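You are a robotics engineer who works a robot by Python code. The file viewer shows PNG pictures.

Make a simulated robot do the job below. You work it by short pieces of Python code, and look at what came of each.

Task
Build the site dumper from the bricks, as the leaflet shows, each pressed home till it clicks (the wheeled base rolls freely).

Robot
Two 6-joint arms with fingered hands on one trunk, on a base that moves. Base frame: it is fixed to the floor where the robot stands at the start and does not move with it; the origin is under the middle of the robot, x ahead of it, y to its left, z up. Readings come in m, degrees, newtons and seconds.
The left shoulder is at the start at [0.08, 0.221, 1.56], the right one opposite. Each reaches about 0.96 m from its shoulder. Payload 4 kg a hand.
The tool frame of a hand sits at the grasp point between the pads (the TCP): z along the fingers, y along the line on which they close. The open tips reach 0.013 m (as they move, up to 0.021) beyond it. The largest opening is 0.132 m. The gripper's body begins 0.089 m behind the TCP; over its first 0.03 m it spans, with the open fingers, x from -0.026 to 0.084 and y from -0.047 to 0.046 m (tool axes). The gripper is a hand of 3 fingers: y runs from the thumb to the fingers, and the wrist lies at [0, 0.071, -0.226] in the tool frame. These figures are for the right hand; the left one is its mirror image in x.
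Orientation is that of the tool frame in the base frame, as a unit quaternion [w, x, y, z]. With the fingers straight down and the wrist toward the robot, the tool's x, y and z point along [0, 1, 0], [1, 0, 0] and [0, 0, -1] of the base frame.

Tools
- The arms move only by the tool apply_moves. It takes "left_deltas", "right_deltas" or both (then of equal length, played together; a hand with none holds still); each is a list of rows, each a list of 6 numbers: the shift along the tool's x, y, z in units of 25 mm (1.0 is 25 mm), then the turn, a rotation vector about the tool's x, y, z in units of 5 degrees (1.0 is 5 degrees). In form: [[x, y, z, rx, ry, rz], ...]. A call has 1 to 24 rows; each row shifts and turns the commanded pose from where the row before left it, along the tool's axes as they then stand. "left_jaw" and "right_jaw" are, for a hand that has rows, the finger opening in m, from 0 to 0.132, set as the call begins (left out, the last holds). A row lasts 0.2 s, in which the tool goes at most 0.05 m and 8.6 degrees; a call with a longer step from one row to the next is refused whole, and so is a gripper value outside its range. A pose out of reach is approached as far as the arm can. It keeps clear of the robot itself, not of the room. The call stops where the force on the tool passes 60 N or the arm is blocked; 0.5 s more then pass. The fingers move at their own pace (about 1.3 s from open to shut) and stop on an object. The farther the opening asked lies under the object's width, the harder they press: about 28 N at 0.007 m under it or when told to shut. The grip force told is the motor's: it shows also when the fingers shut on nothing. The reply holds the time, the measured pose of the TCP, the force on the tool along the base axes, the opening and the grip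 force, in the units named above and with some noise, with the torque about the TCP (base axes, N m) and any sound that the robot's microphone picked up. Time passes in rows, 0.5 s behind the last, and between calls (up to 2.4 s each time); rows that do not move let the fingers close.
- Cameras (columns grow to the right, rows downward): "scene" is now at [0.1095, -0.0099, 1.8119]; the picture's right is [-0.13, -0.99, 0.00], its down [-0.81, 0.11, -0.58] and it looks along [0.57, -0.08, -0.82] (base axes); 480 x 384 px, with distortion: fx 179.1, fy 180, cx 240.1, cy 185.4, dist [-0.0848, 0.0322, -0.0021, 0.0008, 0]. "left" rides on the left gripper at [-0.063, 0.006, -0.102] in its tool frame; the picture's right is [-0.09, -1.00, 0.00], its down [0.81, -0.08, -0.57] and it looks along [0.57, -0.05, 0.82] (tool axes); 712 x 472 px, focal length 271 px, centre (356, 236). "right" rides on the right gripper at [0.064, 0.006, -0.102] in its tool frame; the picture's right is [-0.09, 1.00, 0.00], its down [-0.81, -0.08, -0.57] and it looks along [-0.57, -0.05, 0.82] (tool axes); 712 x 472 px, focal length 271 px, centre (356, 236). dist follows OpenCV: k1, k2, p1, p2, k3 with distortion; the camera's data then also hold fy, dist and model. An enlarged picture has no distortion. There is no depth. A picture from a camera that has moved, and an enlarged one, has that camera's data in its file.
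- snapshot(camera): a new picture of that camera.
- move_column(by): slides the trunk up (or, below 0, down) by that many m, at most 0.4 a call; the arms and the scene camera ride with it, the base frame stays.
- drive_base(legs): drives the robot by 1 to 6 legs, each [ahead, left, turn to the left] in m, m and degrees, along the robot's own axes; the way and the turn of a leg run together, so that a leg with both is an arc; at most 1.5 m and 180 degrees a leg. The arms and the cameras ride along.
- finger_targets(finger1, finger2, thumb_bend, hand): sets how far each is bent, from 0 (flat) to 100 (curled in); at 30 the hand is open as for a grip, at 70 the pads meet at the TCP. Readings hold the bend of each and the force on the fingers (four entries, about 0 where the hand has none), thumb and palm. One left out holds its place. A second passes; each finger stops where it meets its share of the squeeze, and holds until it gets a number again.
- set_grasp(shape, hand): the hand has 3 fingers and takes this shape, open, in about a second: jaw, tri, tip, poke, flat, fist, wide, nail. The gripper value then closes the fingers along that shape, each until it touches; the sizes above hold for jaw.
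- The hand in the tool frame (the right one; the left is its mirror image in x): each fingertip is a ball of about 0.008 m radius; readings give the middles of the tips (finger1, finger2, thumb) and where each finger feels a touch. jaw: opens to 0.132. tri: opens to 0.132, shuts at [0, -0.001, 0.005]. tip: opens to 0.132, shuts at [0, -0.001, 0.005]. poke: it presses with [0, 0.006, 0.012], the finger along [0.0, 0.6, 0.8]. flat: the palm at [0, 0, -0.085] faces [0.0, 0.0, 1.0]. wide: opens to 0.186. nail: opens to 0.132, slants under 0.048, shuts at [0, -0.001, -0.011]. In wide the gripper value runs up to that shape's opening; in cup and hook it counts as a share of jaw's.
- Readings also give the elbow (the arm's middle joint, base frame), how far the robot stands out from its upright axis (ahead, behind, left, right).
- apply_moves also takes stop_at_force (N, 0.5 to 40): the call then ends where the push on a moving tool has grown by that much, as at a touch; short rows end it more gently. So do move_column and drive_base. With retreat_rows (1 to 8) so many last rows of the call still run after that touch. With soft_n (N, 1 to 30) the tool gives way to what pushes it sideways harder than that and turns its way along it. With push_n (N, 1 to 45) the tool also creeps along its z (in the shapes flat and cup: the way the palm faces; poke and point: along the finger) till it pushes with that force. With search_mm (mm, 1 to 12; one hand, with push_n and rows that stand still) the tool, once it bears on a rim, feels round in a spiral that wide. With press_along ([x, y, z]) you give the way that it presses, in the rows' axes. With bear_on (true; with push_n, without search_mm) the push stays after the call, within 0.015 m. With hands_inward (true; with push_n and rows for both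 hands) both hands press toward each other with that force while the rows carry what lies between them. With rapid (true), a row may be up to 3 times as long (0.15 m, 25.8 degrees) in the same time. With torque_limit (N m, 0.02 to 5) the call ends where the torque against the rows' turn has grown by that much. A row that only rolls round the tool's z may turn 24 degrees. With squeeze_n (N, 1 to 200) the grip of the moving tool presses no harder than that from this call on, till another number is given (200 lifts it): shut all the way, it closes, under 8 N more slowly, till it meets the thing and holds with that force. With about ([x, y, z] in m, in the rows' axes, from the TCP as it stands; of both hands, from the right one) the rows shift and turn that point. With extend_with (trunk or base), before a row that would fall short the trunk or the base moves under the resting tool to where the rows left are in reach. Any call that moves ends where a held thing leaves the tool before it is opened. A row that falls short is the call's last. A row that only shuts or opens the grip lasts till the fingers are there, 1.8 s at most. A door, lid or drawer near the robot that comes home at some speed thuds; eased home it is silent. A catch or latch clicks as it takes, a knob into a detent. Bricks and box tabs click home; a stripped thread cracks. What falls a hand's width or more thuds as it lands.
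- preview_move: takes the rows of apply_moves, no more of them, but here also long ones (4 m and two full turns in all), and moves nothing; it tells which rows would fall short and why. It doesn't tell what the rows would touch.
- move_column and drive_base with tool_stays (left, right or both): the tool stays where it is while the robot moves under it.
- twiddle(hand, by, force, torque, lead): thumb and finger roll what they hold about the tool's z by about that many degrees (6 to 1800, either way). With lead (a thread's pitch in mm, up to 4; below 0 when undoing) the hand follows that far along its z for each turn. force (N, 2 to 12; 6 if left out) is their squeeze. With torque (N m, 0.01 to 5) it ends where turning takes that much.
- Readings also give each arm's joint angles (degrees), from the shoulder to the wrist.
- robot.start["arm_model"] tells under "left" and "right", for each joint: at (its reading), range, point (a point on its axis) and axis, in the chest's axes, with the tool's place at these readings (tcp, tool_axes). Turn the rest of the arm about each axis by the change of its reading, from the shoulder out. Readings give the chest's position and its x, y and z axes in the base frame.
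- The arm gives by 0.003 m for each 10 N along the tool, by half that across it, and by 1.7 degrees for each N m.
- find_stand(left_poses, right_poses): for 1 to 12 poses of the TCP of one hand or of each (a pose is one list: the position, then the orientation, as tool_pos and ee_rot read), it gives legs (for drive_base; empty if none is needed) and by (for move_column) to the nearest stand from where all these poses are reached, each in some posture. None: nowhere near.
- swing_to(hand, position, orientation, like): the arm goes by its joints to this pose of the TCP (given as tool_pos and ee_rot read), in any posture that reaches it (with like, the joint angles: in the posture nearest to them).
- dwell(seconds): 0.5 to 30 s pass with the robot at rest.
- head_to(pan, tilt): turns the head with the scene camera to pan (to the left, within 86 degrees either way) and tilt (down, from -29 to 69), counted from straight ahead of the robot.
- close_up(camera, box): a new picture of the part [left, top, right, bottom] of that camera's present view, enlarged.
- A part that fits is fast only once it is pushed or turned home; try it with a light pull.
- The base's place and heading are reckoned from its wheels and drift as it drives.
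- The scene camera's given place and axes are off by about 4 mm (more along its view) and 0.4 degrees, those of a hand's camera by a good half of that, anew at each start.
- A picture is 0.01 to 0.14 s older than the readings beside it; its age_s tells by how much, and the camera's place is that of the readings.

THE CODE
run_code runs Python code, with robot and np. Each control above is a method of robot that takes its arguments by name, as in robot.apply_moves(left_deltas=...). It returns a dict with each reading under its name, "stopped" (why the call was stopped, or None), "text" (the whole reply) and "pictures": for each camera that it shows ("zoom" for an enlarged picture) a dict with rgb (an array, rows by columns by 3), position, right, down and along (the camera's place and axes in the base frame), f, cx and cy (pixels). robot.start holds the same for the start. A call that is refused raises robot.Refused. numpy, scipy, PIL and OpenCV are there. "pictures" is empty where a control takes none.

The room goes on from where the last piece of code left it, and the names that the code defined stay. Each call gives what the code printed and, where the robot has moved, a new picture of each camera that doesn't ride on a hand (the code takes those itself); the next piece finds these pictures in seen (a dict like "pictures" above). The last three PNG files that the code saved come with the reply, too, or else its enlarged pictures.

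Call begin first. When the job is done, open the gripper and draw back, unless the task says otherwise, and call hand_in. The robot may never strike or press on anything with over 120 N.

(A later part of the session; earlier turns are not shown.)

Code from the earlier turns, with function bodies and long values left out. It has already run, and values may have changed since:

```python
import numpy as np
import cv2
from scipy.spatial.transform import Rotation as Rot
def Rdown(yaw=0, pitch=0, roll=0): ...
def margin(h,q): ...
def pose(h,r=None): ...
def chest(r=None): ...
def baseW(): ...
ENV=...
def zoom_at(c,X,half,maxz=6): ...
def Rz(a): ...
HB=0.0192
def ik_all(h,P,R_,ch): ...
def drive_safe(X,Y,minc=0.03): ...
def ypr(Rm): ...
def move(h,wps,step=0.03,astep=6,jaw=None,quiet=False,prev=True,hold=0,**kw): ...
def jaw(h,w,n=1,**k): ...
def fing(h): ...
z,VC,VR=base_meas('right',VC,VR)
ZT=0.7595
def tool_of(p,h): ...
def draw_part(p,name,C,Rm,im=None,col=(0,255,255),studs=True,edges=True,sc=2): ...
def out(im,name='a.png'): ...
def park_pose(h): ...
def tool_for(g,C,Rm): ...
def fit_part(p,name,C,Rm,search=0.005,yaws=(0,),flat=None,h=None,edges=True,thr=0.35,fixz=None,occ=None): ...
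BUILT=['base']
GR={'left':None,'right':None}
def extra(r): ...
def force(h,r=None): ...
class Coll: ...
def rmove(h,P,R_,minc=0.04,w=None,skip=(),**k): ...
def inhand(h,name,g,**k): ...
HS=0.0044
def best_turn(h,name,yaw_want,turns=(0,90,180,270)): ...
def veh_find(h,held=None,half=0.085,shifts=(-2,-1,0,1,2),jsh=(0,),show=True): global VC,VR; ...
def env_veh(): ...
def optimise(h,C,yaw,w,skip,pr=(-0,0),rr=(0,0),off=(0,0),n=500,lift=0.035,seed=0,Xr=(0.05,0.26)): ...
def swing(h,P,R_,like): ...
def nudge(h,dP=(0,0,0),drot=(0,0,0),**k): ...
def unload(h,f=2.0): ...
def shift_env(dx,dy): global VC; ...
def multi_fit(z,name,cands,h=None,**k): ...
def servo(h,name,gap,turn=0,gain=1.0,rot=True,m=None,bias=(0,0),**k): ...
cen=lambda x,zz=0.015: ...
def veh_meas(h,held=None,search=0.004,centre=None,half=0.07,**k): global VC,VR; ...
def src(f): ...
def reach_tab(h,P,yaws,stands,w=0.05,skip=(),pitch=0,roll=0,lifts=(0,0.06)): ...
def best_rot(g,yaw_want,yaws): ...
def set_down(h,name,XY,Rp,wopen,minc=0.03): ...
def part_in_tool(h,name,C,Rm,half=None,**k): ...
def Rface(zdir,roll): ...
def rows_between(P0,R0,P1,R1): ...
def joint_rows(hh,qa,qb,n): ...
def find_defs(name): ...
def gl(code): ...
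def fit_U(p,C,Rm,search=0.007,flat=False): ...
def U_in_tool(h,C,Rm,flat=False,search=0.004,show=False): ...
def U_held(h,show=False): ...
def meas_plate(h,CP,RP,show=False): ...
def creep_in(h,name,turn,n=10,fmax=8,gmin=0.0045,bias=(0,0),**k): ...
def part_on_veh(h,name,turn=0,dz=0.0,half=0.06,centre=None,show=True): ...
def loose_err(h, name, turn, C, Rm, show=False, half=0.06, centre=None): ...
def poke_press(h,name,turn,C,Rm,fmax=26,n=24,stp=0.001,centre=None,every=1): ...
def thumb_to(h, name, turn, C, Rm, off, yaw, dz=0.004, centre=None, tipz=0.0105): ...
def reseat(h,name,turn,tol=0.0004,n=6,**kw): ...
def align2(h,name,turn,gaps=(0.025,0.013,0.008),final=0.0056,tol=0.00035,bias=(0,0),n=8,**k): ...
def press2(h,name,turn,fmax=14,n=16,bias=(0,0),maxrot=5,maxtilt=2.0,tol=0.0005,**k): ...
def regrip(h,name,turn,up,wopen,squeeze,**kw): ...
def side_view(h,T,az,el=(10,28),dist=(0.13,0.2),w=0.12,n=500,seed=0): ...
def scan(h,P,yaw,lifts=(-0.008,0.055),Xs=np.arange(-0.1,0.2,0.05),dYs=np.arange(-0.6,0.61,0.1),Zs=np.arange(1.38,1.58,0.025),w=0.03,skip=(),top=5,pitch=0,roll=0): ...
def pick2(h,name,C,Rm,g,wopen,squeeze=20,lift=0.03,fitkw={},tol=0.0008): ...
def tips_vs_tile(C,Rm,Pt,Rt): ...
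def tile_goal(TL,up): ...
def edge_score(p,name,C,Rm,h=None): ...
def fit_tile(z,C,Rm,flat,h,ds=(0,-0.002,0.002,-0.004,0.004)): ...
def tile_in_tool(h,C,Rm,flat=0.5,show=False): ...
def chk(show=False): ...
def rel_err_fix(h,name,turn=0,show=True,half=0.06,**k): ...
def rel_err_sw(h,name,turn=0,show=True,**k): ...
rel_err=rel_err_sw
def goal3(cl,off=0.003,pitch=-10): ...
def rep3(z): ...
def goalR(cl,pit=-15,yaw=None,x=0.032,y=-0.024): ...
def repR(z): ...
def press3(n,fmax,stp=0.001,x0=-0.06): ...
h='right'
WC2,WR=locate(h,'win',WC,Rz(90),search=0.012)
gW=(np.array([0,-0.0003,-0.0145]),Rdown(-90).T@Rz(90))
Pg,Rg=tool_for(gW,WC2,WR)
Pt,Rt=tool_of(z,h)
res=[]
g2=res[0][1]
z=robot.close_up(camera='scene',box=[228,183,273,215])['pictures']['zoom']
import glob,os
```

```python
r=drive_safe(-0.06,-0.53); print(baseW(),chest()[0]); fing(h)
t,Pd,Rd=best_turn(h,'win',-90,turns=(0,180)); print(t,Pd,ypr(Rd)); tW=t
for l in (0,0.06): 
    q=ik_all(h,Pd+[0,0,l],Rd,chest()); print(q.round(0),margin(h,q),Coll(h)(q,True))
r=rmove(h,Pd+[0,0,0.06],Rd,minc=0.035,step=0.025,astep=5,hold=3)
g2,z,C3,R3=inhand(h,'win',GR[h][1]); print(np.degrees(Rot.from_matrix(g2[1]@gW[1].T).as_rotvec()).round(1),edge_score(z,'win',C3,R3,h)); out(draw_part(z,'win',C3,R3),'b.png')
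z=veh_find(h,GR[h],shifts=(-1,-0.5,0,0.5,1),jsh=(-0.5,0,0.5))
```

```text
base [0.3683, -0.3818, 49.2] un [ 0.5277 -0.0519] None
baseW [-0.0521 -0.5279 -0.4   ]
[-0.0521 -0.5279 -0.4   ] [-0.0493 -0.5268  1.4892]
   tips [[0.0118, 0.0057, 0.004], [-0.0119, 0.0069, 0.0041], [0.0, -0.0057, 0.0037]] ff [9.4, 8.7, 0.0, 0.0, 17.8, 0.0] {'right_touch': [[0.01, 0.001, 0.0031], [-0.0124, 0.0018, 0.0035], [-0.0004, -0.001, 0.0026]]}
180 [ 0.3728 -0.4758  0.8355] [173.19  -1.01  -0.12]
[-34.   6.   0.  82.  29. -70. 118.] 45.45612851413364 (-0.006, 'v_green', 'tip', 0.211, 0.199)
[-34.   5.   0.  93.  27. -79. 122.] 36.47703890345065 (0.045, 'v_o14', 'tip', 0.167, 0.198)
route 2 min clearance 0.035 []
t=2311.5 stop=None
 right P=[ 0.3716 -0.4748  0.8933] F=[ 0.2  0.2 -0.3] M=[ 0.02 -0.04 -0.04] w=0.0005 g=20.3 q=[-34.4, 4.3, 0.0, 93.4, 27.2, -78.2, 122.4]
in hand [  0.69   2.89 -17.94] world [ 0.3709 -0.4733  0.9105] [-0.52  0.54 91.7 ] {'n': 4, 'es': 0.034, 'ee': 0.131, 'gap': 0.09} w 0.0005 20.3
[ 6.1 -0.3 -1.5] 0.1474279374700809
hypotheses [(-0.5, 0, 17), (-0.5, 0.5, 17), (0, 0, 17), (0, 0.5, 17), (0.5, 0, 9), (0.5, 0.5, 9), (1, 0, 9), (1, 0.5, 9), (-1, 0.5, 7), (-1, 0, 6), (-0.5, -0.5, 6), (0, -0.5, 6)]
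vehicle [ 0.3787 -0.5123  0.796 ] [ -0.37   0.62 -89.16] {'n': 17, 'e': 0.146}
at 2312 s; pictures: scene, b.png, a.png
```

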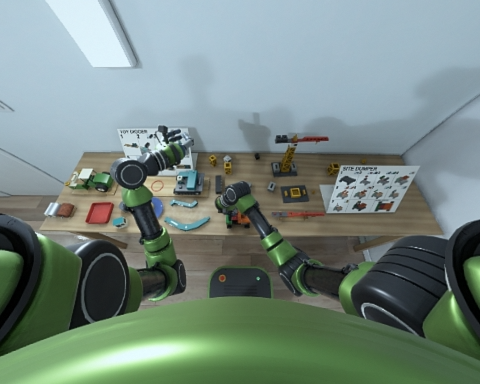

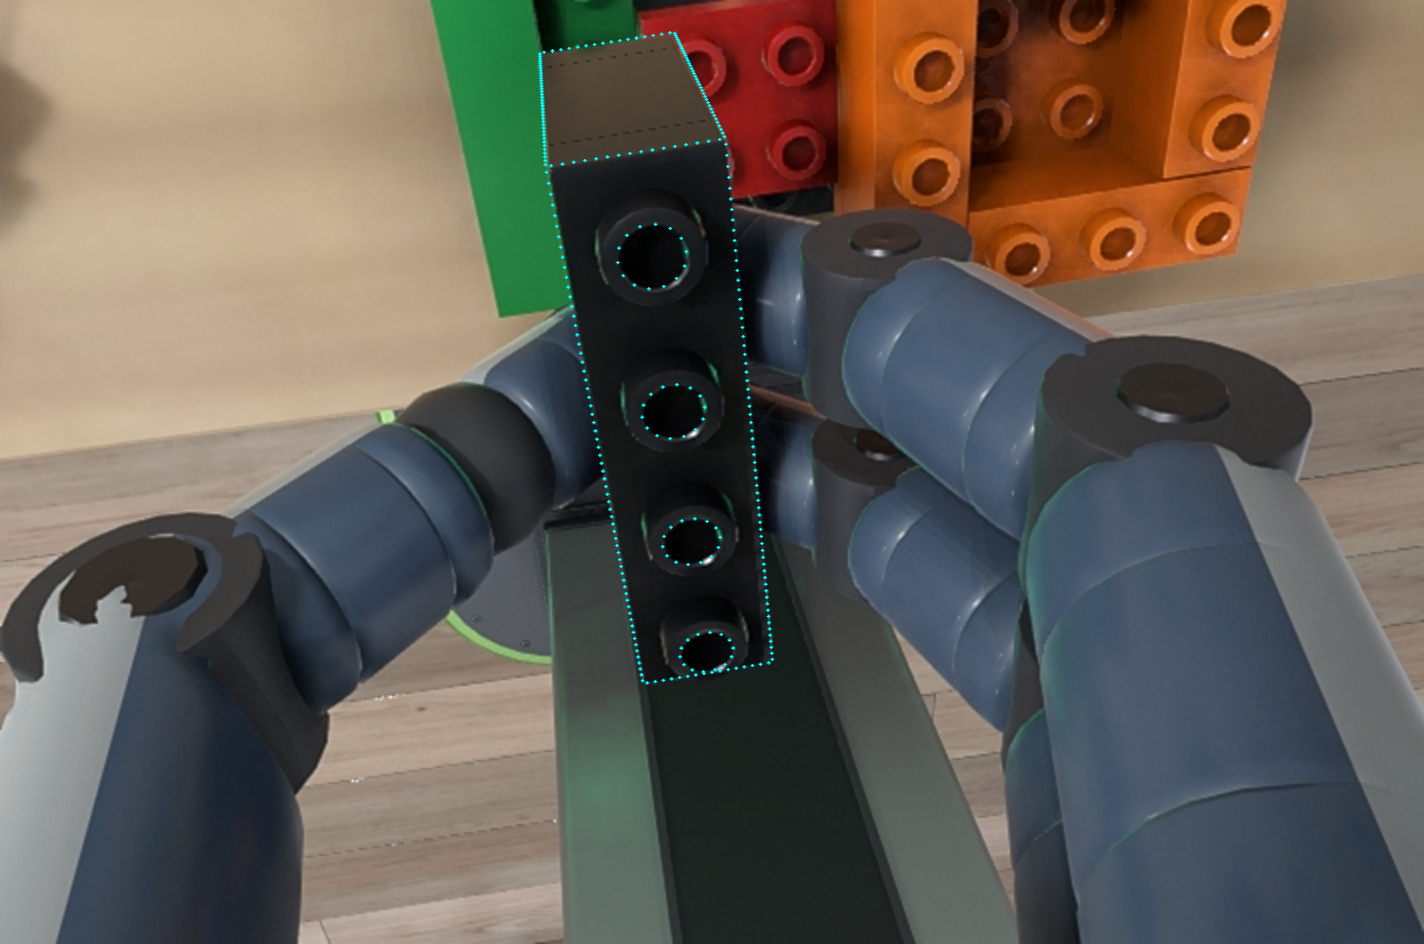

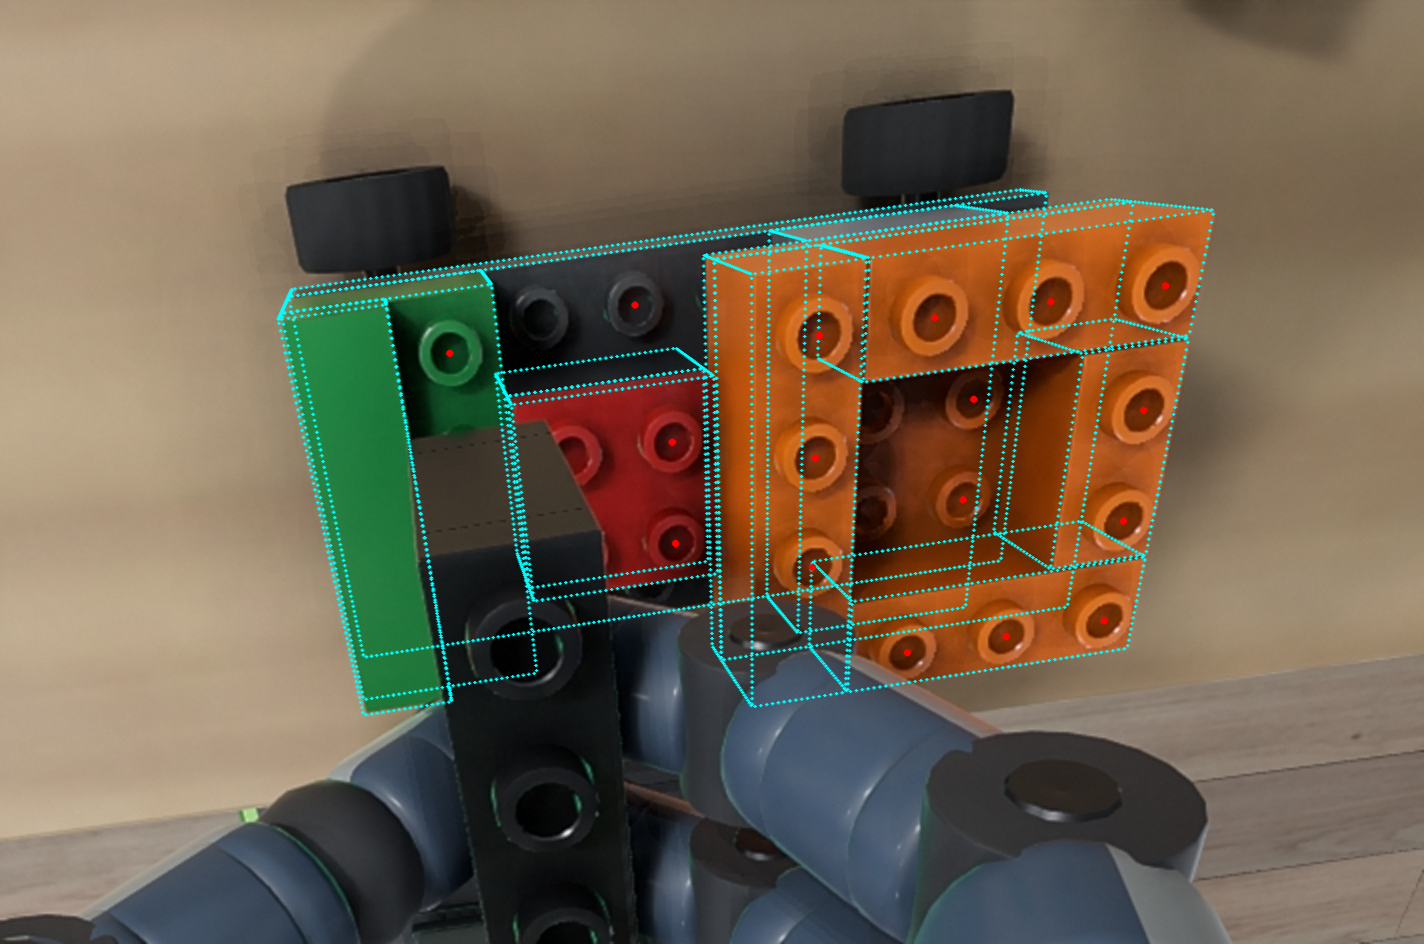

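```python
GR[h]=('win',g2)
t,Pd,Rd=best_turn(h,'win',-90,turns=(180,)); q=ik_all(h,Pd,Rd,chest())
print(Coll(h,skip=[k for k in ENV if k not in('v_o14','v_o13a','v_o13b')])(q,True))
KW=dict(centre=cen(-0.015,0.03),half=0.06,use=['green','red','base','o14','o13a','o13b','plate'])
m=align2(h,'win',tW,gaps=(0.035,0.02,0.012),final=0.0085,tol=0.0003,bias=(0,-0.0003),**KW)
```

```text
(0.012, 'v_o14', 'tip', 0.207, 0.206)
err i,j,gap [ 0.61 -7.22 56.64] rot [ 0.83 -0.98  0.88] held {'n': 4, 'es': 0.044, 'ee': 0.133, 'gap': 0.07} veh {'n': 16, 'e': 0.168, 'tilt': [-0.3, 0.46]}
err i,j,gap [ 0.22  0.42 36.77] rot [ 0.17 -0.24 -0.19] held {'n': 4, 'es': 0.025, 'ee': 0.108, 'gap': 0.04} veh {'n': 10, 'e': 0.125, 'tilt': [-0.23, 0.4]}
err i,j,gap [ 1.34 -0.14 19.12] rot [ 0.2   0.16 -0.14] held {'n': 4, 'es': 0.019, 'ee': 0.107, 'gap': 0.0} veh {'n': 8, 'e': 0.125, 'tilt': [-0.35, 0.46]}
err i,j,gap [ 0.86 -1.12 12.46] rot [-0.74 -0.23 -0.49] held {'n': 4, 'es': 0.05, 'ee': 0.1, 'gap': -0.01} veh {'n': 9, 'e': 0.129, 'tilt': [-0.24, 0.36]}
err i,j,gap [-0.24 -0.19  8.43] rot [-0.81 -0.2  -0.49] held {'n': 4, 'es': 0.05, 'ee': 0.082, 'gap': -0.01} veh {'n': 8, 'e': 0.113, 'tilt': [-0.22, 0.3]}
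at 2318 s; pictures: scene, a.png
```

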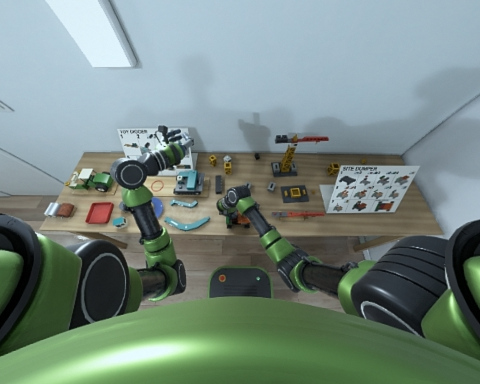

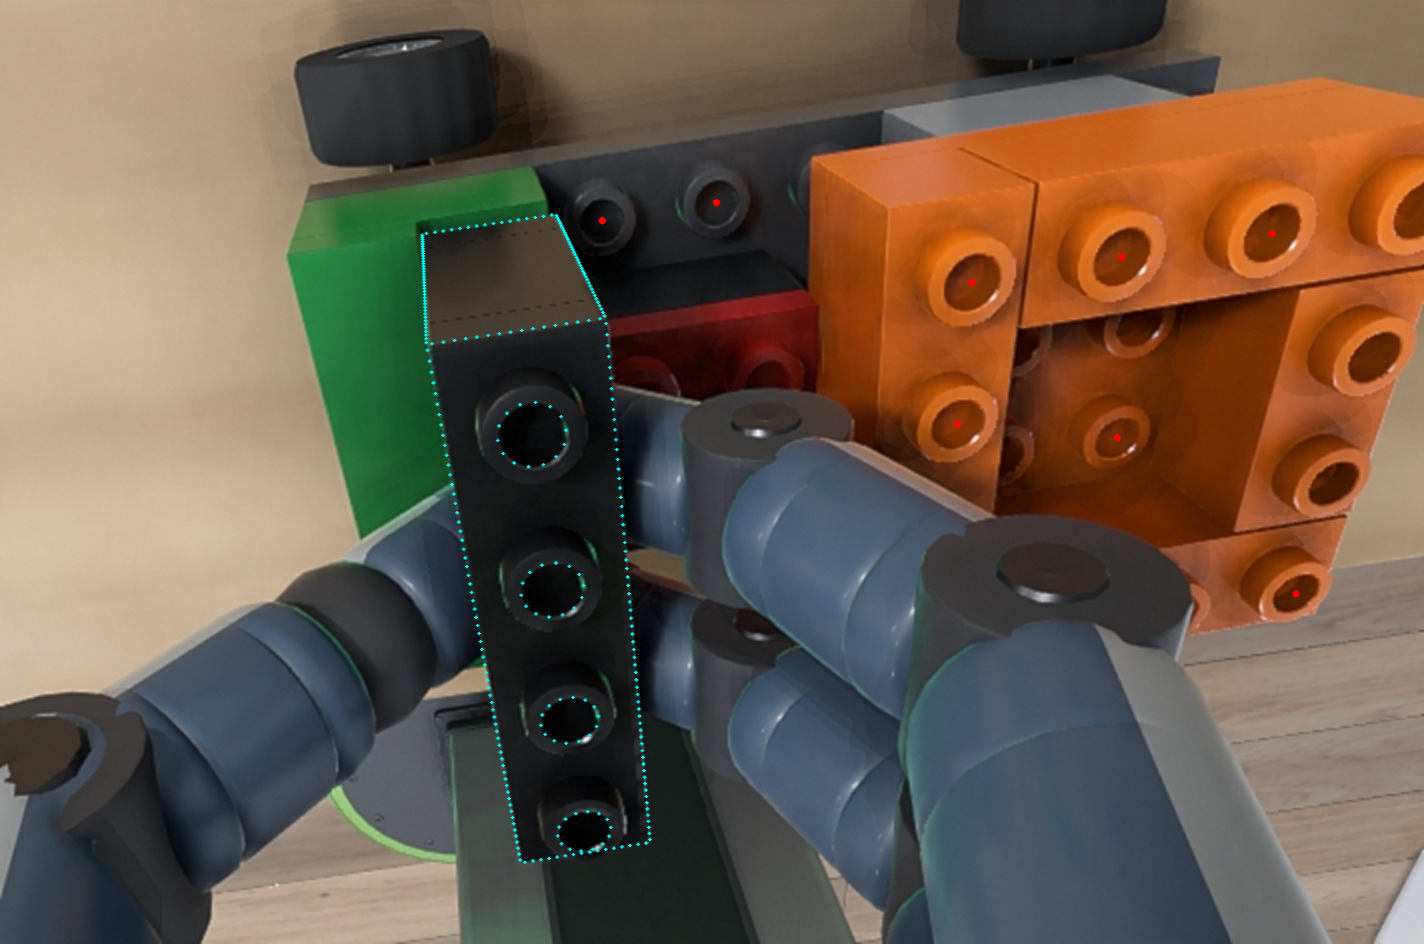

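```python
def lower_in(h,name,turn,n=14,fmax=3,bias=(0,-0.0003),tol=0.00045,gmin=0.0031,**k):
    m=rel_err(h,name,turn,show=False,**k)
    for i in range(n):
        e=m[0]; le=e[:2]-np.array(bias); d=np.array([0,0,-0.001])
        if e[2]>gmin and np.linalg.norm(le)>tol: d=VR@np.r_[-le*0.6,0]; d[2]=0
        r=nudge(h,d,hold=2); F=force(h); print(i,'v' if d[2]<0 else '>',F.round(1),extra(r),r[h+'_finger forces'],end=' ')
        m=rel_err(h,name,turn,**k)
        if F[2]>fmax or 'click' in r['text'] or np.linalg.norm(m[0][:2])>0.0025 or np.abs(m[1]).max()>5 or np.abs(ypr(VR)[:2]).max()>2: break
    return 'click' in r['text']
ok=lower_in(h,'win',tW,**KW)
```

```text
err i,j,gap [-0.24 -0.2   8.41] rot [-0.82 -0.2  -0.5 ] held {'n': 4, 'es': 0.054, 'ee': 0.078, 'gap': -0.02} veh {'n': 8, 'e': 0.113, 'tilt': [-0.22, 0.3]}
0 v [-0.1  0.  -0.1]  [8.9, 9.0, 0.0, 0.0, 17.9, 0.1] err i,j,gap [-0.6  -1.2   7.77] rot [-0.77 -0.44 -0.51] held {'n': 4, 'es': 0.034, 'ee': 0.111, 'gap': 0.01} veh {'n': 8, 'e': 0.118, 'tilt': [-0.22, 0.34]}
1 > [ 0.2 -0.9 -0.1]  [8.9, 8.9, 0.1, 0.0, 17.9, 0.0] err i,j,gap [-0.11  0.22  7.  ] rot [-0.71 -0.22 -0.49] held {'n': 4, 'es': 0.048, 'ee': 0.085, 'gap': -0.01} veh {'n': 8, 'e': 0.116, 'tilt': [-0.31, 0.31]}
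2 > [-0.5  0.5 -0.4]  [9.0, 8.9, 0.0, 0.1, 17.8, 0.0] err i,j,gap [-0.33 -0.63  7.58] rot [-0.73 -0.35 -0.43] held {'n': 4, 'es': 0.047, 'ee': 0.085, 'gap': -0.01} veh {'n': 8, 'e': 0.126, 'tilt': [-0.33, 0.36]}
3 > [-0.3  0.3  0.3]  [8.9, 8.9, 0.0, 0.0, 17.6, 0.1] err i,j,gap [-0.57 -0.47  7.65] rot [-0.7  -0.11 -0.45] held {'n': 4, 'es': 0.014, 'ee': 0.099, 'gap': 0.02} veh {'n': 8, 'e': 0.12, 'tilt': [-0.32, 0.33]}
4 > [ 0.3 -0.2 -0.5]  [9.0, 8.9, 0.1, 0.1, 17.8, 0.0] err i,j,gap [-0.57 -0.53  7.6 ] rot [-0.71 -0.13 -0.44] held {'n': 4, 'es': 0.019, 'ee': 0.096, 'gap': 0.01} veh {'n': 8, 'e': 0.123, 'tilt': [-0.32, 0.35]}
5 > [ 0.1 -0.2 -0.6]  [8.9, 8.9, 0.1, 0.0, 17.7, 0.1] err i,j,gap [-0.53 -0.5   7.62] rot [-0.67 -0.16 -0.45] held {'n': 4, 'es': 0.015, 'ee': 0.095, 'gap': 0.02} veh {'n': 8, 'e': 0.119, 'tilt': [-0.33, 0.35]}
6 > [-0.1 -0.5 -0.6]  [8.9, 8.9, 0.1, 0.1, 17.7, 0.0] err i,j,gap [-0.12  0.22  6.98] rot [-0.7  -0.24 -0.39] held {'n': 4, 'es': 0.05, 'ee': 0.074, 'gap': -0.01} veh {'n': 8, 'e': 0.111, 'tilt': [-0.27, 0.38]}
7 > [ 0.7 -0.5 -0.4]  [8.9, 8.9, 0.1, 0.0, 17.7, 0.0] err i,j,gap [-0.05  0.4   6.94] rot [-0.67 -0.29 -0.4 ] held {'n': 4, 'es': 0.056, 'ee': 0.081, 'gap': -0.01} veh {'n': 8, 'e': 0.123, 'tilt': [-0.29, 0.37]}
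8 > [ 0.5 -0.3 -0.7]  [8.8, 8.9, 0.1, 0.0, 17.7, 0.1] err i,j,gap [-0.31 -0.65  7.47] rot [-0.69 -0.3  -0.37] held {'n': 4, 'es': 0.048, 'ee': 0.09, 'gap': -0.01} veh {'n': 8, 'e': 0.111, 'tilt': [-0.18, 0.39]}
9 > [ 0.1  1.1 -0.7]  [8.9, 8.9, 0.1, 0.0, 17.7, 0.1] err i,j,gap [-0.09 -0.5   7.54] rot [-0.72 -0.07 -0.5 ] held {'n': 4, 'es': 0.018, 'ee': 0.076, 'gap': -0.0} veh {'n': 8, 'e': 0.114, 'tilt': [-0.18, 0.38]}
10 v [ 0.1  0.2 -0.2]  [8.9, 8.9, 0.0, 0.0, 17.6, 0.0] err i,j,gap [ 0.4  -0.56  7.  ] rot [-0.69 -0.15 -0.45] held {'n': 4, 'es': 0.042, 'ee': 0.077, 'gap': -0.01} veh {'n': 8, 'e': 0.112, 'tilt': [-0.36, 0.33]}
11 > [ 0.9  1.3 -0.6]  [9.0, 8.9, 0.0, 0.0, 17.7, 0.1] err i,j,gap [ 0.43 -0.69  6.82] rot [-0.72 -0.03 -0.49] held {'n': 4, 'es': 0.015, 'ee': 0.083, 'gap': -0.0} veh {'n': 8, 'e': 0.11, 'tilt': [-0.36, 0.36]}
12 > [ 0.  -0.6  0.1]  [8.8, 8.9, 0.0, 0.1, 17.7, 0.0] err i,j,gap [-0.09 -0.79  7.19] rot [-0.72 -0.04 -0.49] held {'n': 4, 'es': 0.015, 'ee': 0.083, 'gap': 0.0} veh {'n': 8, 'e': 0.111, 'tilt': [-0.35, 0.35]}
13 > [-0.1  0.9 -1. ]  [9.0, 8.6, 0.1, 0.0, 17.6, 0.0] err i,j,gap [0.41 0.16 7.52] rot [-0.46  0.01 -0.22] held {'n': 4, 'es': 0.017, 'ee': 0.081, 'gap': -0.0} veh {'n': 8, 'e': 0.123, 'tilt': [-0.31, 0.37]}
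at 2328 s; pictures: scene, a.png
```

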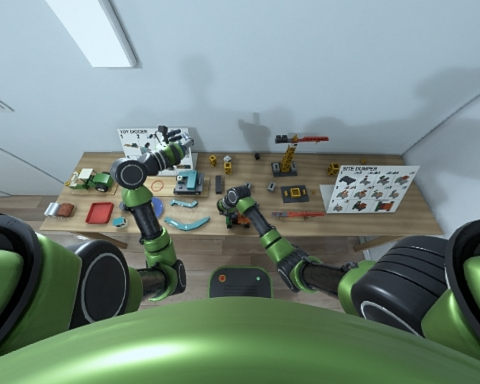

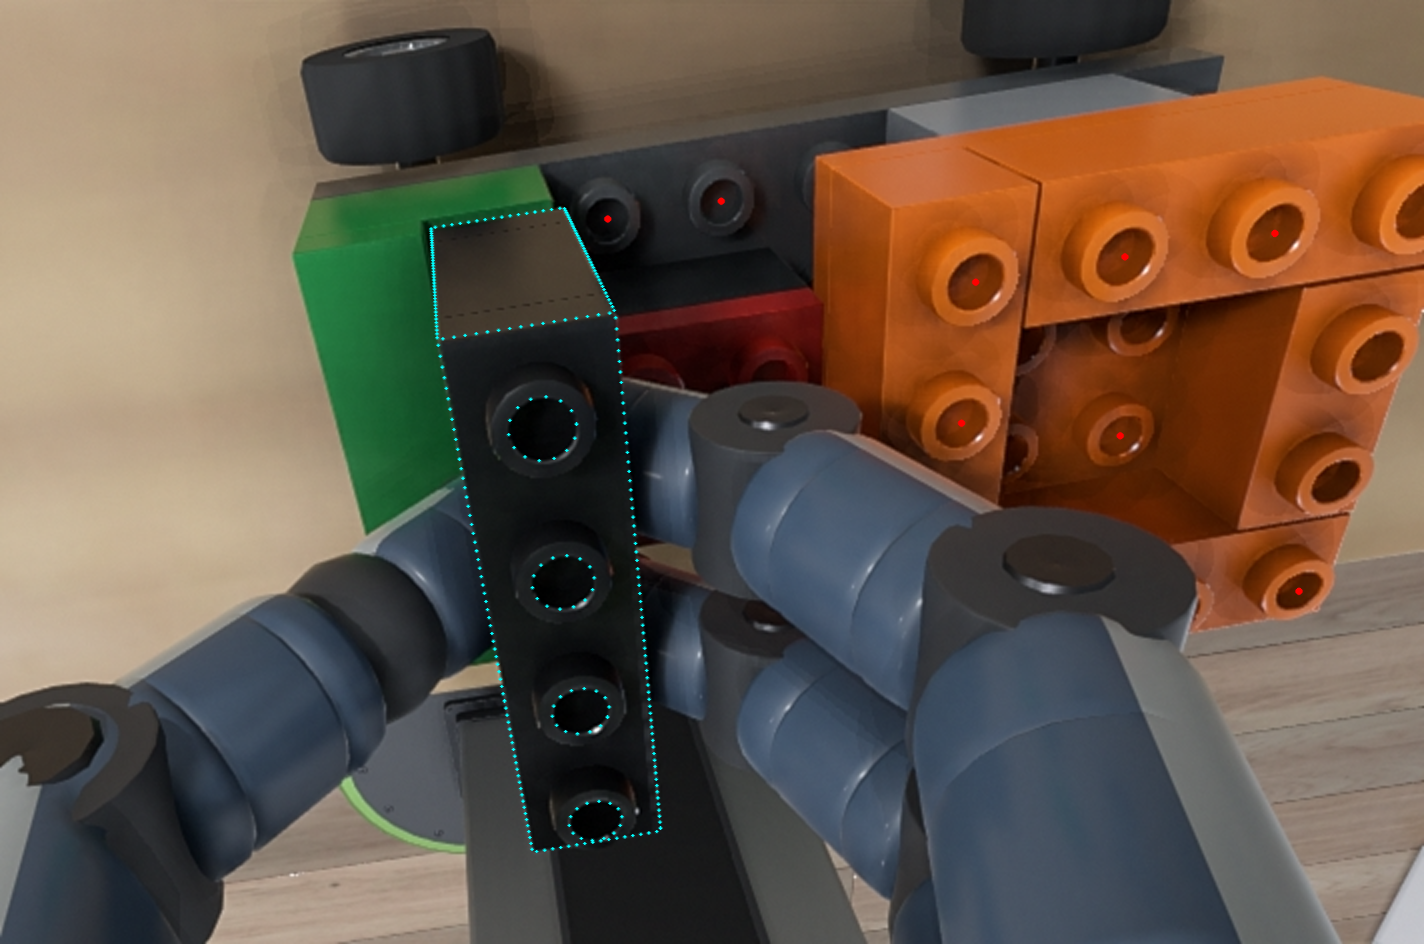

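```python
ok=lower_in(h,'win',tW,n=9,fmax=2.5,tol=0.00075,**KW)
```

```text
err i,j,gap [0.42 0.18 7.51] rot [-0.46  0.01 -0.22] held {'n': 4, 'es': 0.013, 'ee': 0.084, 'gap': 0.01} veh {'n': 8, 'e': 0.119, 'tilt': [-0.31, 0.38]}
0 v [-0.8 -0.   0.2]  [9.0, 8.6, 0.0, 0.0, 17.5, 0.1] err i,j,gap [-0.02  0.14  6.83] rot [-0.34 -0.   -0.11] held {'n': 4, 'es': 0.024, 'ee': 0.076, 'gap': -0.01} veh {'n': 8, 'e': 0.121, 'tilt': [-0.37, 0.48]}
1 v [0.  0.  0.1]  [9.0, 8.7, 0.1, 0.0, 17.4, 0.1] err i,j,gap [ 0.   -0.02  5.7 ] rot [-0.41 -0.11 -0.24] held {'n': 4, 'es': 0.041, 'ee': 0.075, 'gap': -0.01} veh {'n': 8, 'e': 0.107, 'tilt': [-0.34, 0.38]}
2 v [ 0.4 -0.  -0.1]  [9.0, 8.6, 0.0, 0.1, 17.5, 0.0] err i,j,gap [-0.02 -0.4   4.46] rot [-0.41 -0.2  -0.15] held {'n': 4, 'es': 0.039, 'ee': 0.08, 'gap': -0.02} veh {'n': 8, 'e': 0.12, 'tilt': [-0.22, 0.35]}
3 v [-0.6  0.7 -0.3]  [9.2, 8.5, 0.0, 0.0, 17.5, 0.0] err i,j,gap [ 0.05 -0.6   3.34] rot [-0.28 -0.11  0.06] held {'n': 4, 'es': 0.016, 'ee': 0.084, 'gap': -0.01} veh {'n': 8, 'e': 0.112, 'tilt': [-0.29, 0.33]}
4 v [-2.   0.5  1.6]  [9.0, 8.6, 0.1, 0.0, 17.7, 0.1] err i,j,gap [ 0.08 -0.59  3.04] rot [-0.4  -0.03  0.28] held {'n': 4, 'es': 0.021, 'ee': 0.112, 'gap': -0.01} veh {'n': 8, 'e': 0.112, 'tilt': [-0.3, 0.33]}
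5 v [-0.2  0.1  3.8]  [9.4, 8.8, 0.1, 0.0, 18.1, 0.0] err i,j,gap [ 0.12 -0.58  2.88] rot [-0.19 -0.23  0.32] held {'n': 4, 'es': 0.054, 'ee': 0.095, 'gap': -0.02} veh {'n': 8, 'e': 0.114, 'tilt': [-0.37, 0.44]}
at 2333 s; pictures: scene, a.png
```

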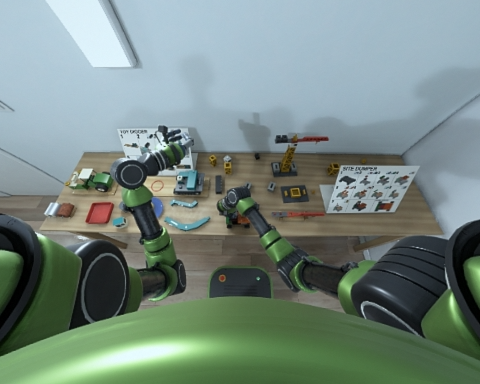

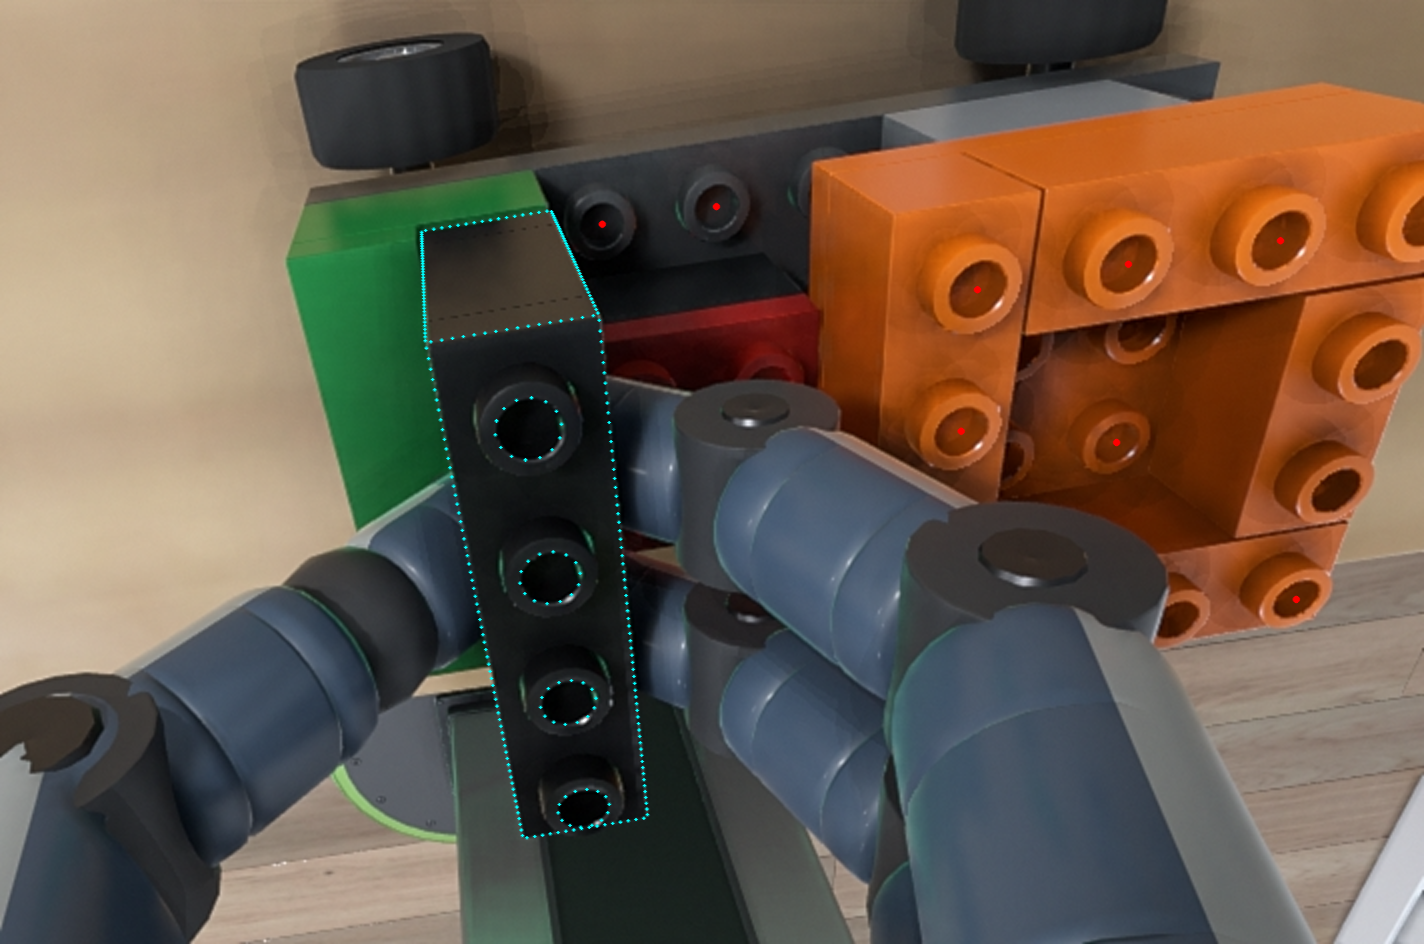

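```python
ok=lower_in(h,'win',tW,n=9,fmax=15,tol=0.002,gmin=0.01,**KW); print(ok); fing(h); print(GR[h][1][0]*1000)
```

```text
err i,j,gap [ 0.12 -0.57  2.85] rot [-0.16 -0.22  0.33] held {'n': 4, 'es': 0.054, 'ee': 0.079, 'gap': -0.02} veh {'n': 8, 'e': 0.111, 'tilt': [-0.37, 0.44]}
0 v [-0.7  0.3  6.1]  [9.6, 9.0, 0.0, 0.0, 18.6, 0.0] err i,j,gap [ 0.15 -0.6   2.62] rot [-0.22 -0.09  0.34] held {'n': 4, 'es': 0.037, 'ee': 0.083, 'gap': -0.03} veh {'n': 8, 'e': 0.117, 'tilt': [-0.36, 0.42]}
1 v [-0.6 -0.   8.3]  [9.9, 9.2, 0.1, 0.0, 19.2, 0.1] err i,j,gap [ 0.1  -0.64  2.35] rot [-0.32  0.25  0.29] held {'n': 4, 'es': 0.024, 'ee': 0.099, 'gap': -0.01} veh {'n': 8, 'e': 0.116, 'tilt': [-0.28, 0.46]}
2 v [-1.2 -0.5  8.2]  [10.1, 9.3, 0.1, 0.1, 19.5, 0.0] err i,j,gap [0.04 0.27 2.91] rot [0.11 0.13 0.35] held {'n': 4, 'es': 0.03, 'ee': 0.111, 'gap': 0.07} veh {'n': 8, 'e': 0.117, 'tilt': [-0.26, 0.5]}
3 v [-1.6  0.2  8.5]  [9.6, 10.3, 0.1, 0.0, 20.0, 0.0] err i,j,gap [ 0.04 -0.48  0.79] rot [-1.59  0.23  0.17] held {'n': 4, 'es': 0.014, 'ee': 0.12, 'gap': 0.01} veh {'n': 7, 'e': 0.107, 'tilt': [-0.38, 0.3]}
4 v [-3.2  0.5  9.9]  [9.7, 10.5, 0.1, 0.0, 20.2, 0.0] err i,j,gap [ 0.08 -0.55  0.64] rot [-1.74 -0.    0.22] held {'n': 4, 'es': 0.019, 'ee': 0.108, 'gap': 0.01} veh {'n': 7, 'e': 0.108, 'tilt': [-0.41, 0.29]}
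5 v [-5.3 -0.1 11.9]  [10.1, 10.9, 0.0, 0.0, 20.9, 0.1] err i,j,gap [ 0.11 -0.59 -0.17] rot [-0.58 -0.58  0.17] held {'n': 4, 'es': 0.018, 'ee': 0.098, 'gap': -0.01} veh {'n': 7, 'e': 0.104, 'tilt': [-0.31, 0.22]}
6 v [-5.2  0.3 13.2] heard: click [10.3, 11.1, 0.0, 0.0, 21.2, 0.0] err i,j,gap [ 0.2  -0.59 -0.37] rot [-0.15 -0.8   0.21] held {'n': 4, 'es': 0.032, 'ee': 0.111, 'gap': -0.03} veh {'n': 7, 'e': 0.106, 'tilt': [-0.3, 0.26]}
True
   tips [[0.0118, 0.0057, 0.004], [-0.0119, 0.0069, 0.0041], [-0.0001, -0.0061, 0.0033]] ff [10.3, 11.1, 0.0, 0.0, 21.2, 0.0] {'right_touch': [[0.0109, 0.0015, 0.0027], [-0.0118, 0.0017, 0.0044], [-0.0013, -0.0011, 0.003]]}
[  0.1201   2.6782 -18.8121]
at 2338 s; pictures: scene, a.png
```

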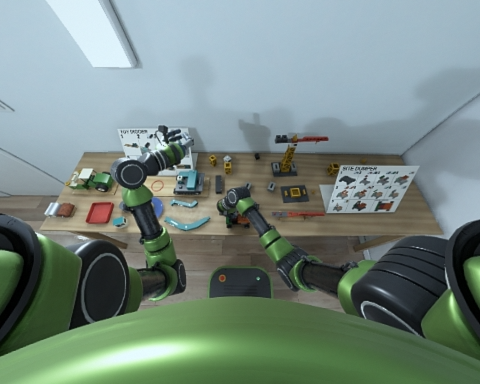

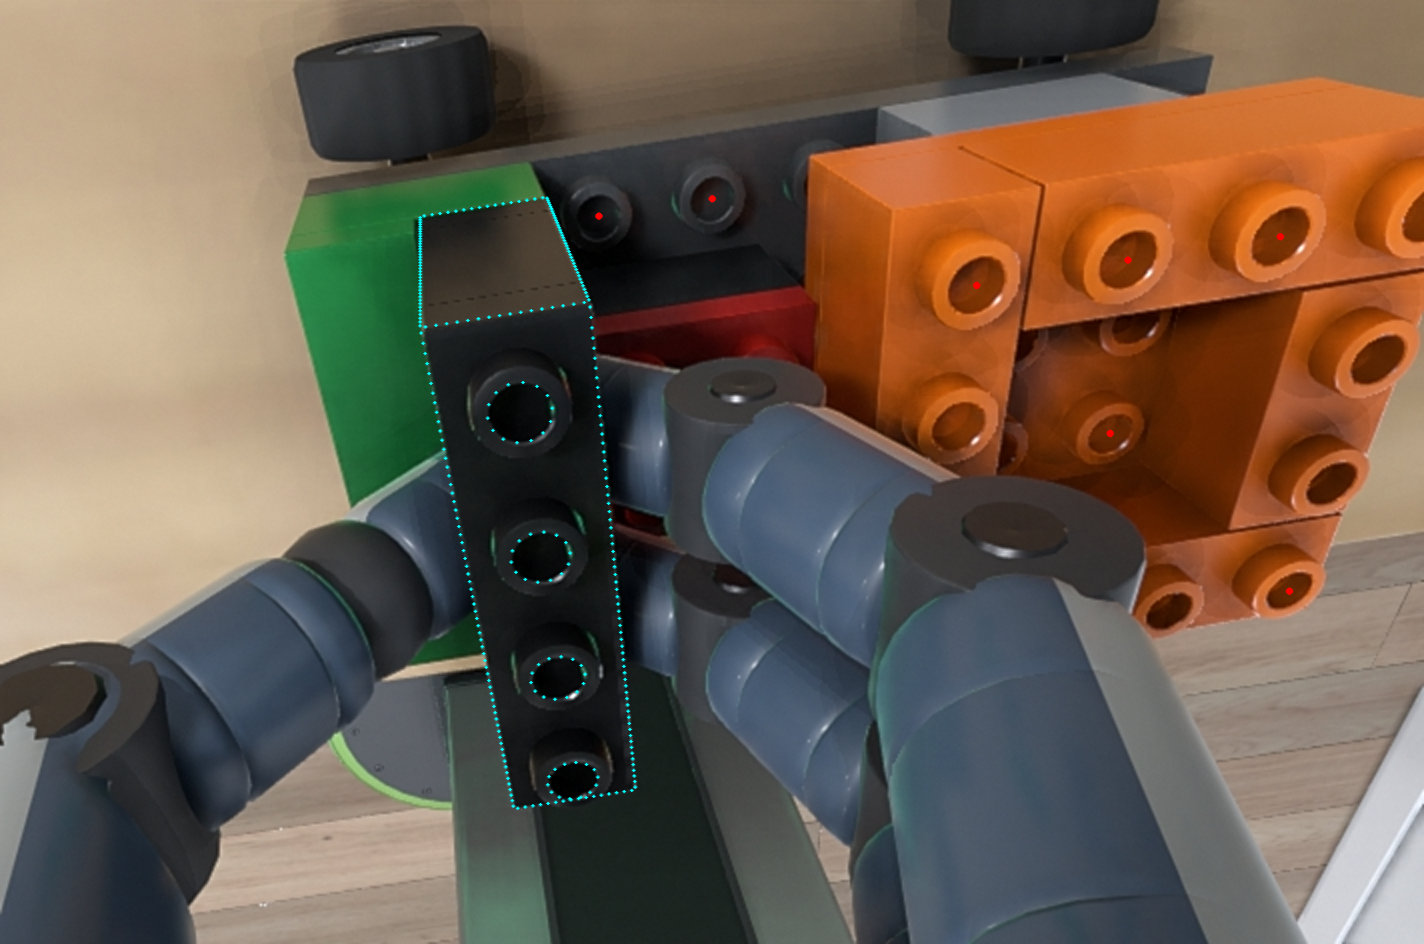

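```python
for k in range(10):
    F=force(h)
    if F[2]<2.5: break
    r=nudge(h,(-0.0002 if F[0]<-2 else 0,0,float(np.clip(F[2]*0.00022,0.0007,0.002))),hold=1); print(force(h).round(1),extra(r))
r=jaw(h,0.010,n=2); print('w',r[h+'_grip_width'],force(h).round(1),r[h+'_finger forces'],extra(r))
r=nudge(h,(0,0,0.002),hold=1)
r=jaw(h,0.025,n=2); print('w',r[h+'_grip_width'],force(h).round(1),r[h+'_finger forces'],extra(r)); fing(h)
m=rel_err(h,'win',tW,**KW); print(GR[h][1][0]*1000)
```

```text
[-2.6  0.1  7.9] 
[-0.6  0.3  4.9] 
[-2.2  0.5  2.5] 
[-0.7 -0.3  0.5] 
w 0.0084 [ 0.8  0.  -0.2] [0.0, 0.0, 0.0, 0.1, 0.1, 0.0] 
w 0.0253 [-0.3  0.8 -1.1] [0.1, 0.1, 0.0, 0.1, 0.1, 0.0] 
   tips [[0.0122, 0.0197, 0.0048], [-0.0122, 0.0209, 0.0055], [0.0003, -0.022, 0.004]] ff [0.1, 0.1, 0.0, 0.1, 0.1, 0.0] {}
err i,j,gap [ 0.08 -0.45 -0.3 ] rot [-0.41 -1.15  0.05] held {'n': 4, 'es': 0.061, 'ee': 0.098, 'gap': -0.01} veh {'n': 5, 'e': 0.082, 'tilt': [-0.11, 0.62]}
[  0.6586   1.9281 -16.4987]
at 2344 s; pictures: scene, a.png
```

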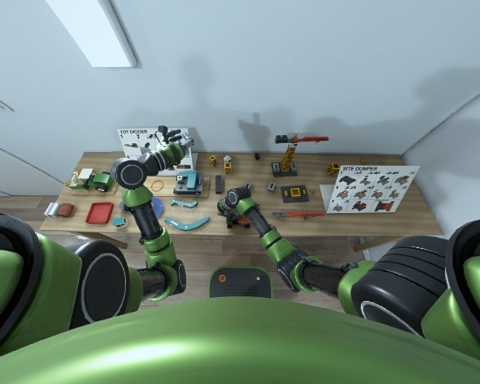

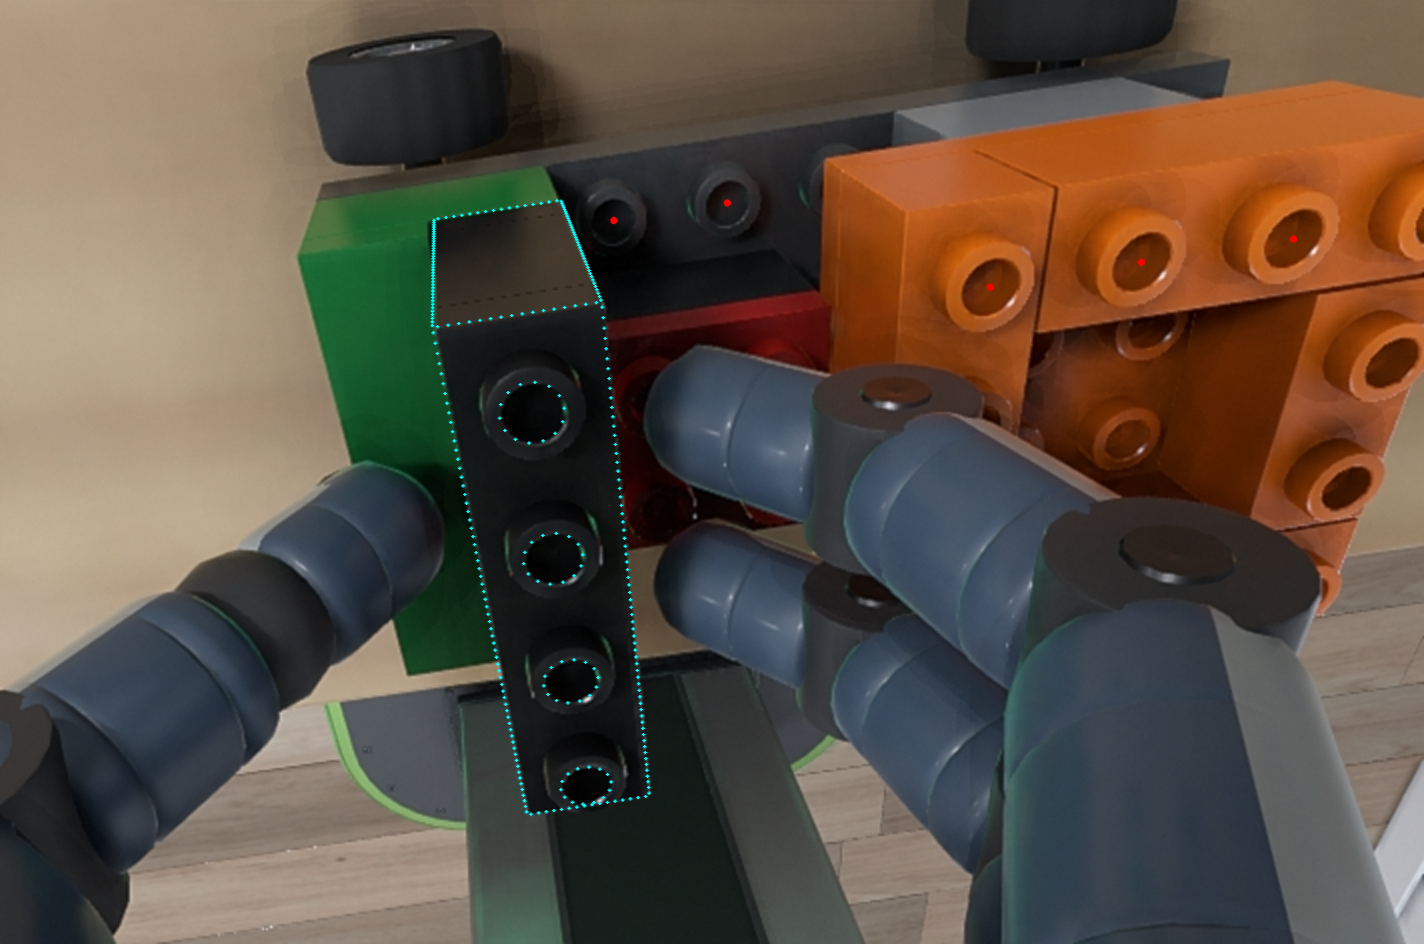

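```python
GR[h]=None; BUILT.append('win')
r=nudge(h,(0,0,0.03),step=0.005,hold=0,stop_at_force=3); print(r['stopped'])
r=nudge(h,(0,0,0.05),step=0.015,hold=3)
z=veh_find(h,None,shifts=(-0.4,0,0.4))
RC=np.array([0.543,-0.975,ZT+HB+HS])
for k,v in ENV.items():
    if np.linalg.norm(v[0][:2]-RC[:2])<0.35: print(k,v[0].round(3),v[1].round(3))
z=zoom_at('scene',RC,0.16); out(cv2.resize(z['rgb'],None,fx=2,fy=2,interpolation=cv2.INTER_CUBIC),'b.png')
for hh in ('right','left'):
    for yaw in (0,-45,-90,180,135,90,45,-135):
        b=optimise(hh,RC-[0,0,0.012],yaw,0.03,('round',),n=160,Xr=(-0.08,0.1))
```

```text
None
hypotheses [(-0.4, 0, 21), (0, 0, 21), (0.4, 0, 21)]
vehicle [ 0.3801 -0.5152  0.7957] [ -0.12  -0.05 -89.14] {'n': 21, 'e': 0.15}
leaflet [ 0.487 -1.246  0.889] [0.005 0.218 0.154]
stand [ 0.505 -1.245  0.752] [0.097 0.218 0.013]
gus1 [ 0.555 -1.111  0.85 ] [0.004 0.004 0.1  ]
tower [ 0.72  -0.82   0.912] [0.028 0.028 0.172]
cbase [ 0.722 -0.826  0.77 ] [0.058 0.083 0.03 ]
jib [ 0.724 -0.853  1.025] [0.011 0.15  0.018]
hook [ 0.729 -0.952  0.995] [0.008 0.012 0.02 ]
lat0 [ 0.691 -1.122  0.792] [0.025 0.025 0.051]
gb2 [ 0.577 -0.726  0.763] [0.028 0.018 0.023]
b2 [ 0.533 -0.86   0.765] [0.056 0.078 0.025]
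jib2 [ 0.385 -0.86   0.785] [0.03  0.155 0.045]
cwj [ 0.72  -0.745  1.025] [0.02  0.035 0.025]
round [ 0.543 -0.975  0.762] [0.008 0.008 0.022]
right 0 score 0.004 [ 0.0995 -0.6843  1.5531  0.      0.      0.    ] [  9.  23.   0.  33.  -6. -96.  -8.] (9, (0.004, 'table', 'tip'), (0.013, 'leaflet', 'wrist'))
right -45 score -0.038 [ 0.087  -1.0946  1.3934  0.      0.      0.    ] [-34.  23.   0.  63.  39. -94.  79.] (16, (-0.038, 'leaflet', 'fore'), (-0.033, 'leaflet', 'fore'))
right -90 score -0.059 [ 0.0588 -0.776   1.4539  0.      0.      0.    ] [  7.   6.   0.  76.  40. -88.  80.] (22, (-0.059, 'leaflet', 'wrist'), (-0.042, 'leaflet', 'wrist'))
right 180 score 0.003 [ 0.0527 -0.8435  1.57    0.      0.      0.    ] [ -15.    6.    0.   55.  -24.  -24. -147.] (19, (0.004, 'table', 'tip'), (0.003, 'leaflet', 'cam'))
right 135 score -0.011 [ 0.0851 -0.4992  1.5002  0.      0.      0.    ] [  32.    5.    0.   69.  -15.  -36. -158.] (12, (-0.011, 'leaflet', 'cam'), (-0.011, 'leaflet', 'cam'))
right 90 score -0.007 [ 0.088  -0.8117  1.5503  0.      0.      0.    ] [-19.  12.   0.  51. -38. -80. -59.] (28, (-0.007, 'b2', 'tip'), (0.013, 'leaflet', 'palm'))
right 45 score -0.003 [ 0.0978 -0.8439  1.547   0.      0.      0.    ] [-18.  21.   0.  38. -17. -95. -23.] (10, (-0.003, 'b2', 'tip'), (0.012, 'leaflet', 'palm'))
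right -135 score -0.015 [-0.018  -0.8805  1.5629  0.      0.      0.    ] [-10.  26.   0.  26.  53. -28. 102.] (8, (-0.015, 'leaflet', 'wrist'), (-0.004, 'leaflet', 'hand'))
left 0 score 0.004 [ 0.0909 -1.1038  1.5499  0.      0.      0.    ] [-12.  27.   0.  28.   8. -94.   9.] (9, (0.004, 'table', 'tip'), (0.013, 'leaflet', 'wrist'))
left -45 score -0.030 [ 0.098  -1.0466  1.5359  0.      0.      0.    ] [-25.  25.   0.  33. -12. -97. -17.] (8, (-0.03, 'leaflet', 'fore'), (-0.029, 'leaflet', 'wrist'))
left -90 score -0.059 [ 0.0331 -0.9666  1.4376  0.      0.      0.    ] [-35.  27.   0.  48. -32. -99. -54.] (9, (-0.059, 'leaflet', 'wrist'), (-0.042, 'leaflet', 'wrist'))
left 180 score 0.004 [ 0.0657 -0.7535  1.4206  0.      0.      0.    ] [ -53.   32.    0.   44.  -38.  -56. -110.] (26, (0.004, 'table', 'tip'), (0.014, 'leaflet', 'sidebox'))
left 135 score -0.005 [ 0.0954 -1.0965  1.3878  0.      0.      0.    ] [ -9.  -9.   0. 103.  25. -63. 139.] (31, (-0.005, 'b2', 'tip'), (0.013, 'b2', 'tip'))
left 90 score -0.007 [ 0.1    -0.9641  1.4796  0.      0.      0.    ] [-24.   6.   0.  72.  40. -66. 100.] (45, (-0.007, 'b2', 'tip'), (0.013, 'leaflet', 'palm'))
left 45 score -0.003 [ 0.1    -1.1845  1.5472  0.      0.      0.    ] [  5.  15.   0.  46.  24. -94.  34.] (13, (-0.003, 'b2', 'tip'), (0.012, 'leaflet', 'palm'))
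left -135 score -0.015 [ 0.0347 -0.9263  1.5127  0.      0.      0.    ] [-40.  31.   0.  27. -46. -63. -72.] (9, (-0.015, 'leaflet', 'wrist'), (-0.004, 'leaflet', 'hand'))
at 2347 s; pictures: scene, a.png, b.png
```

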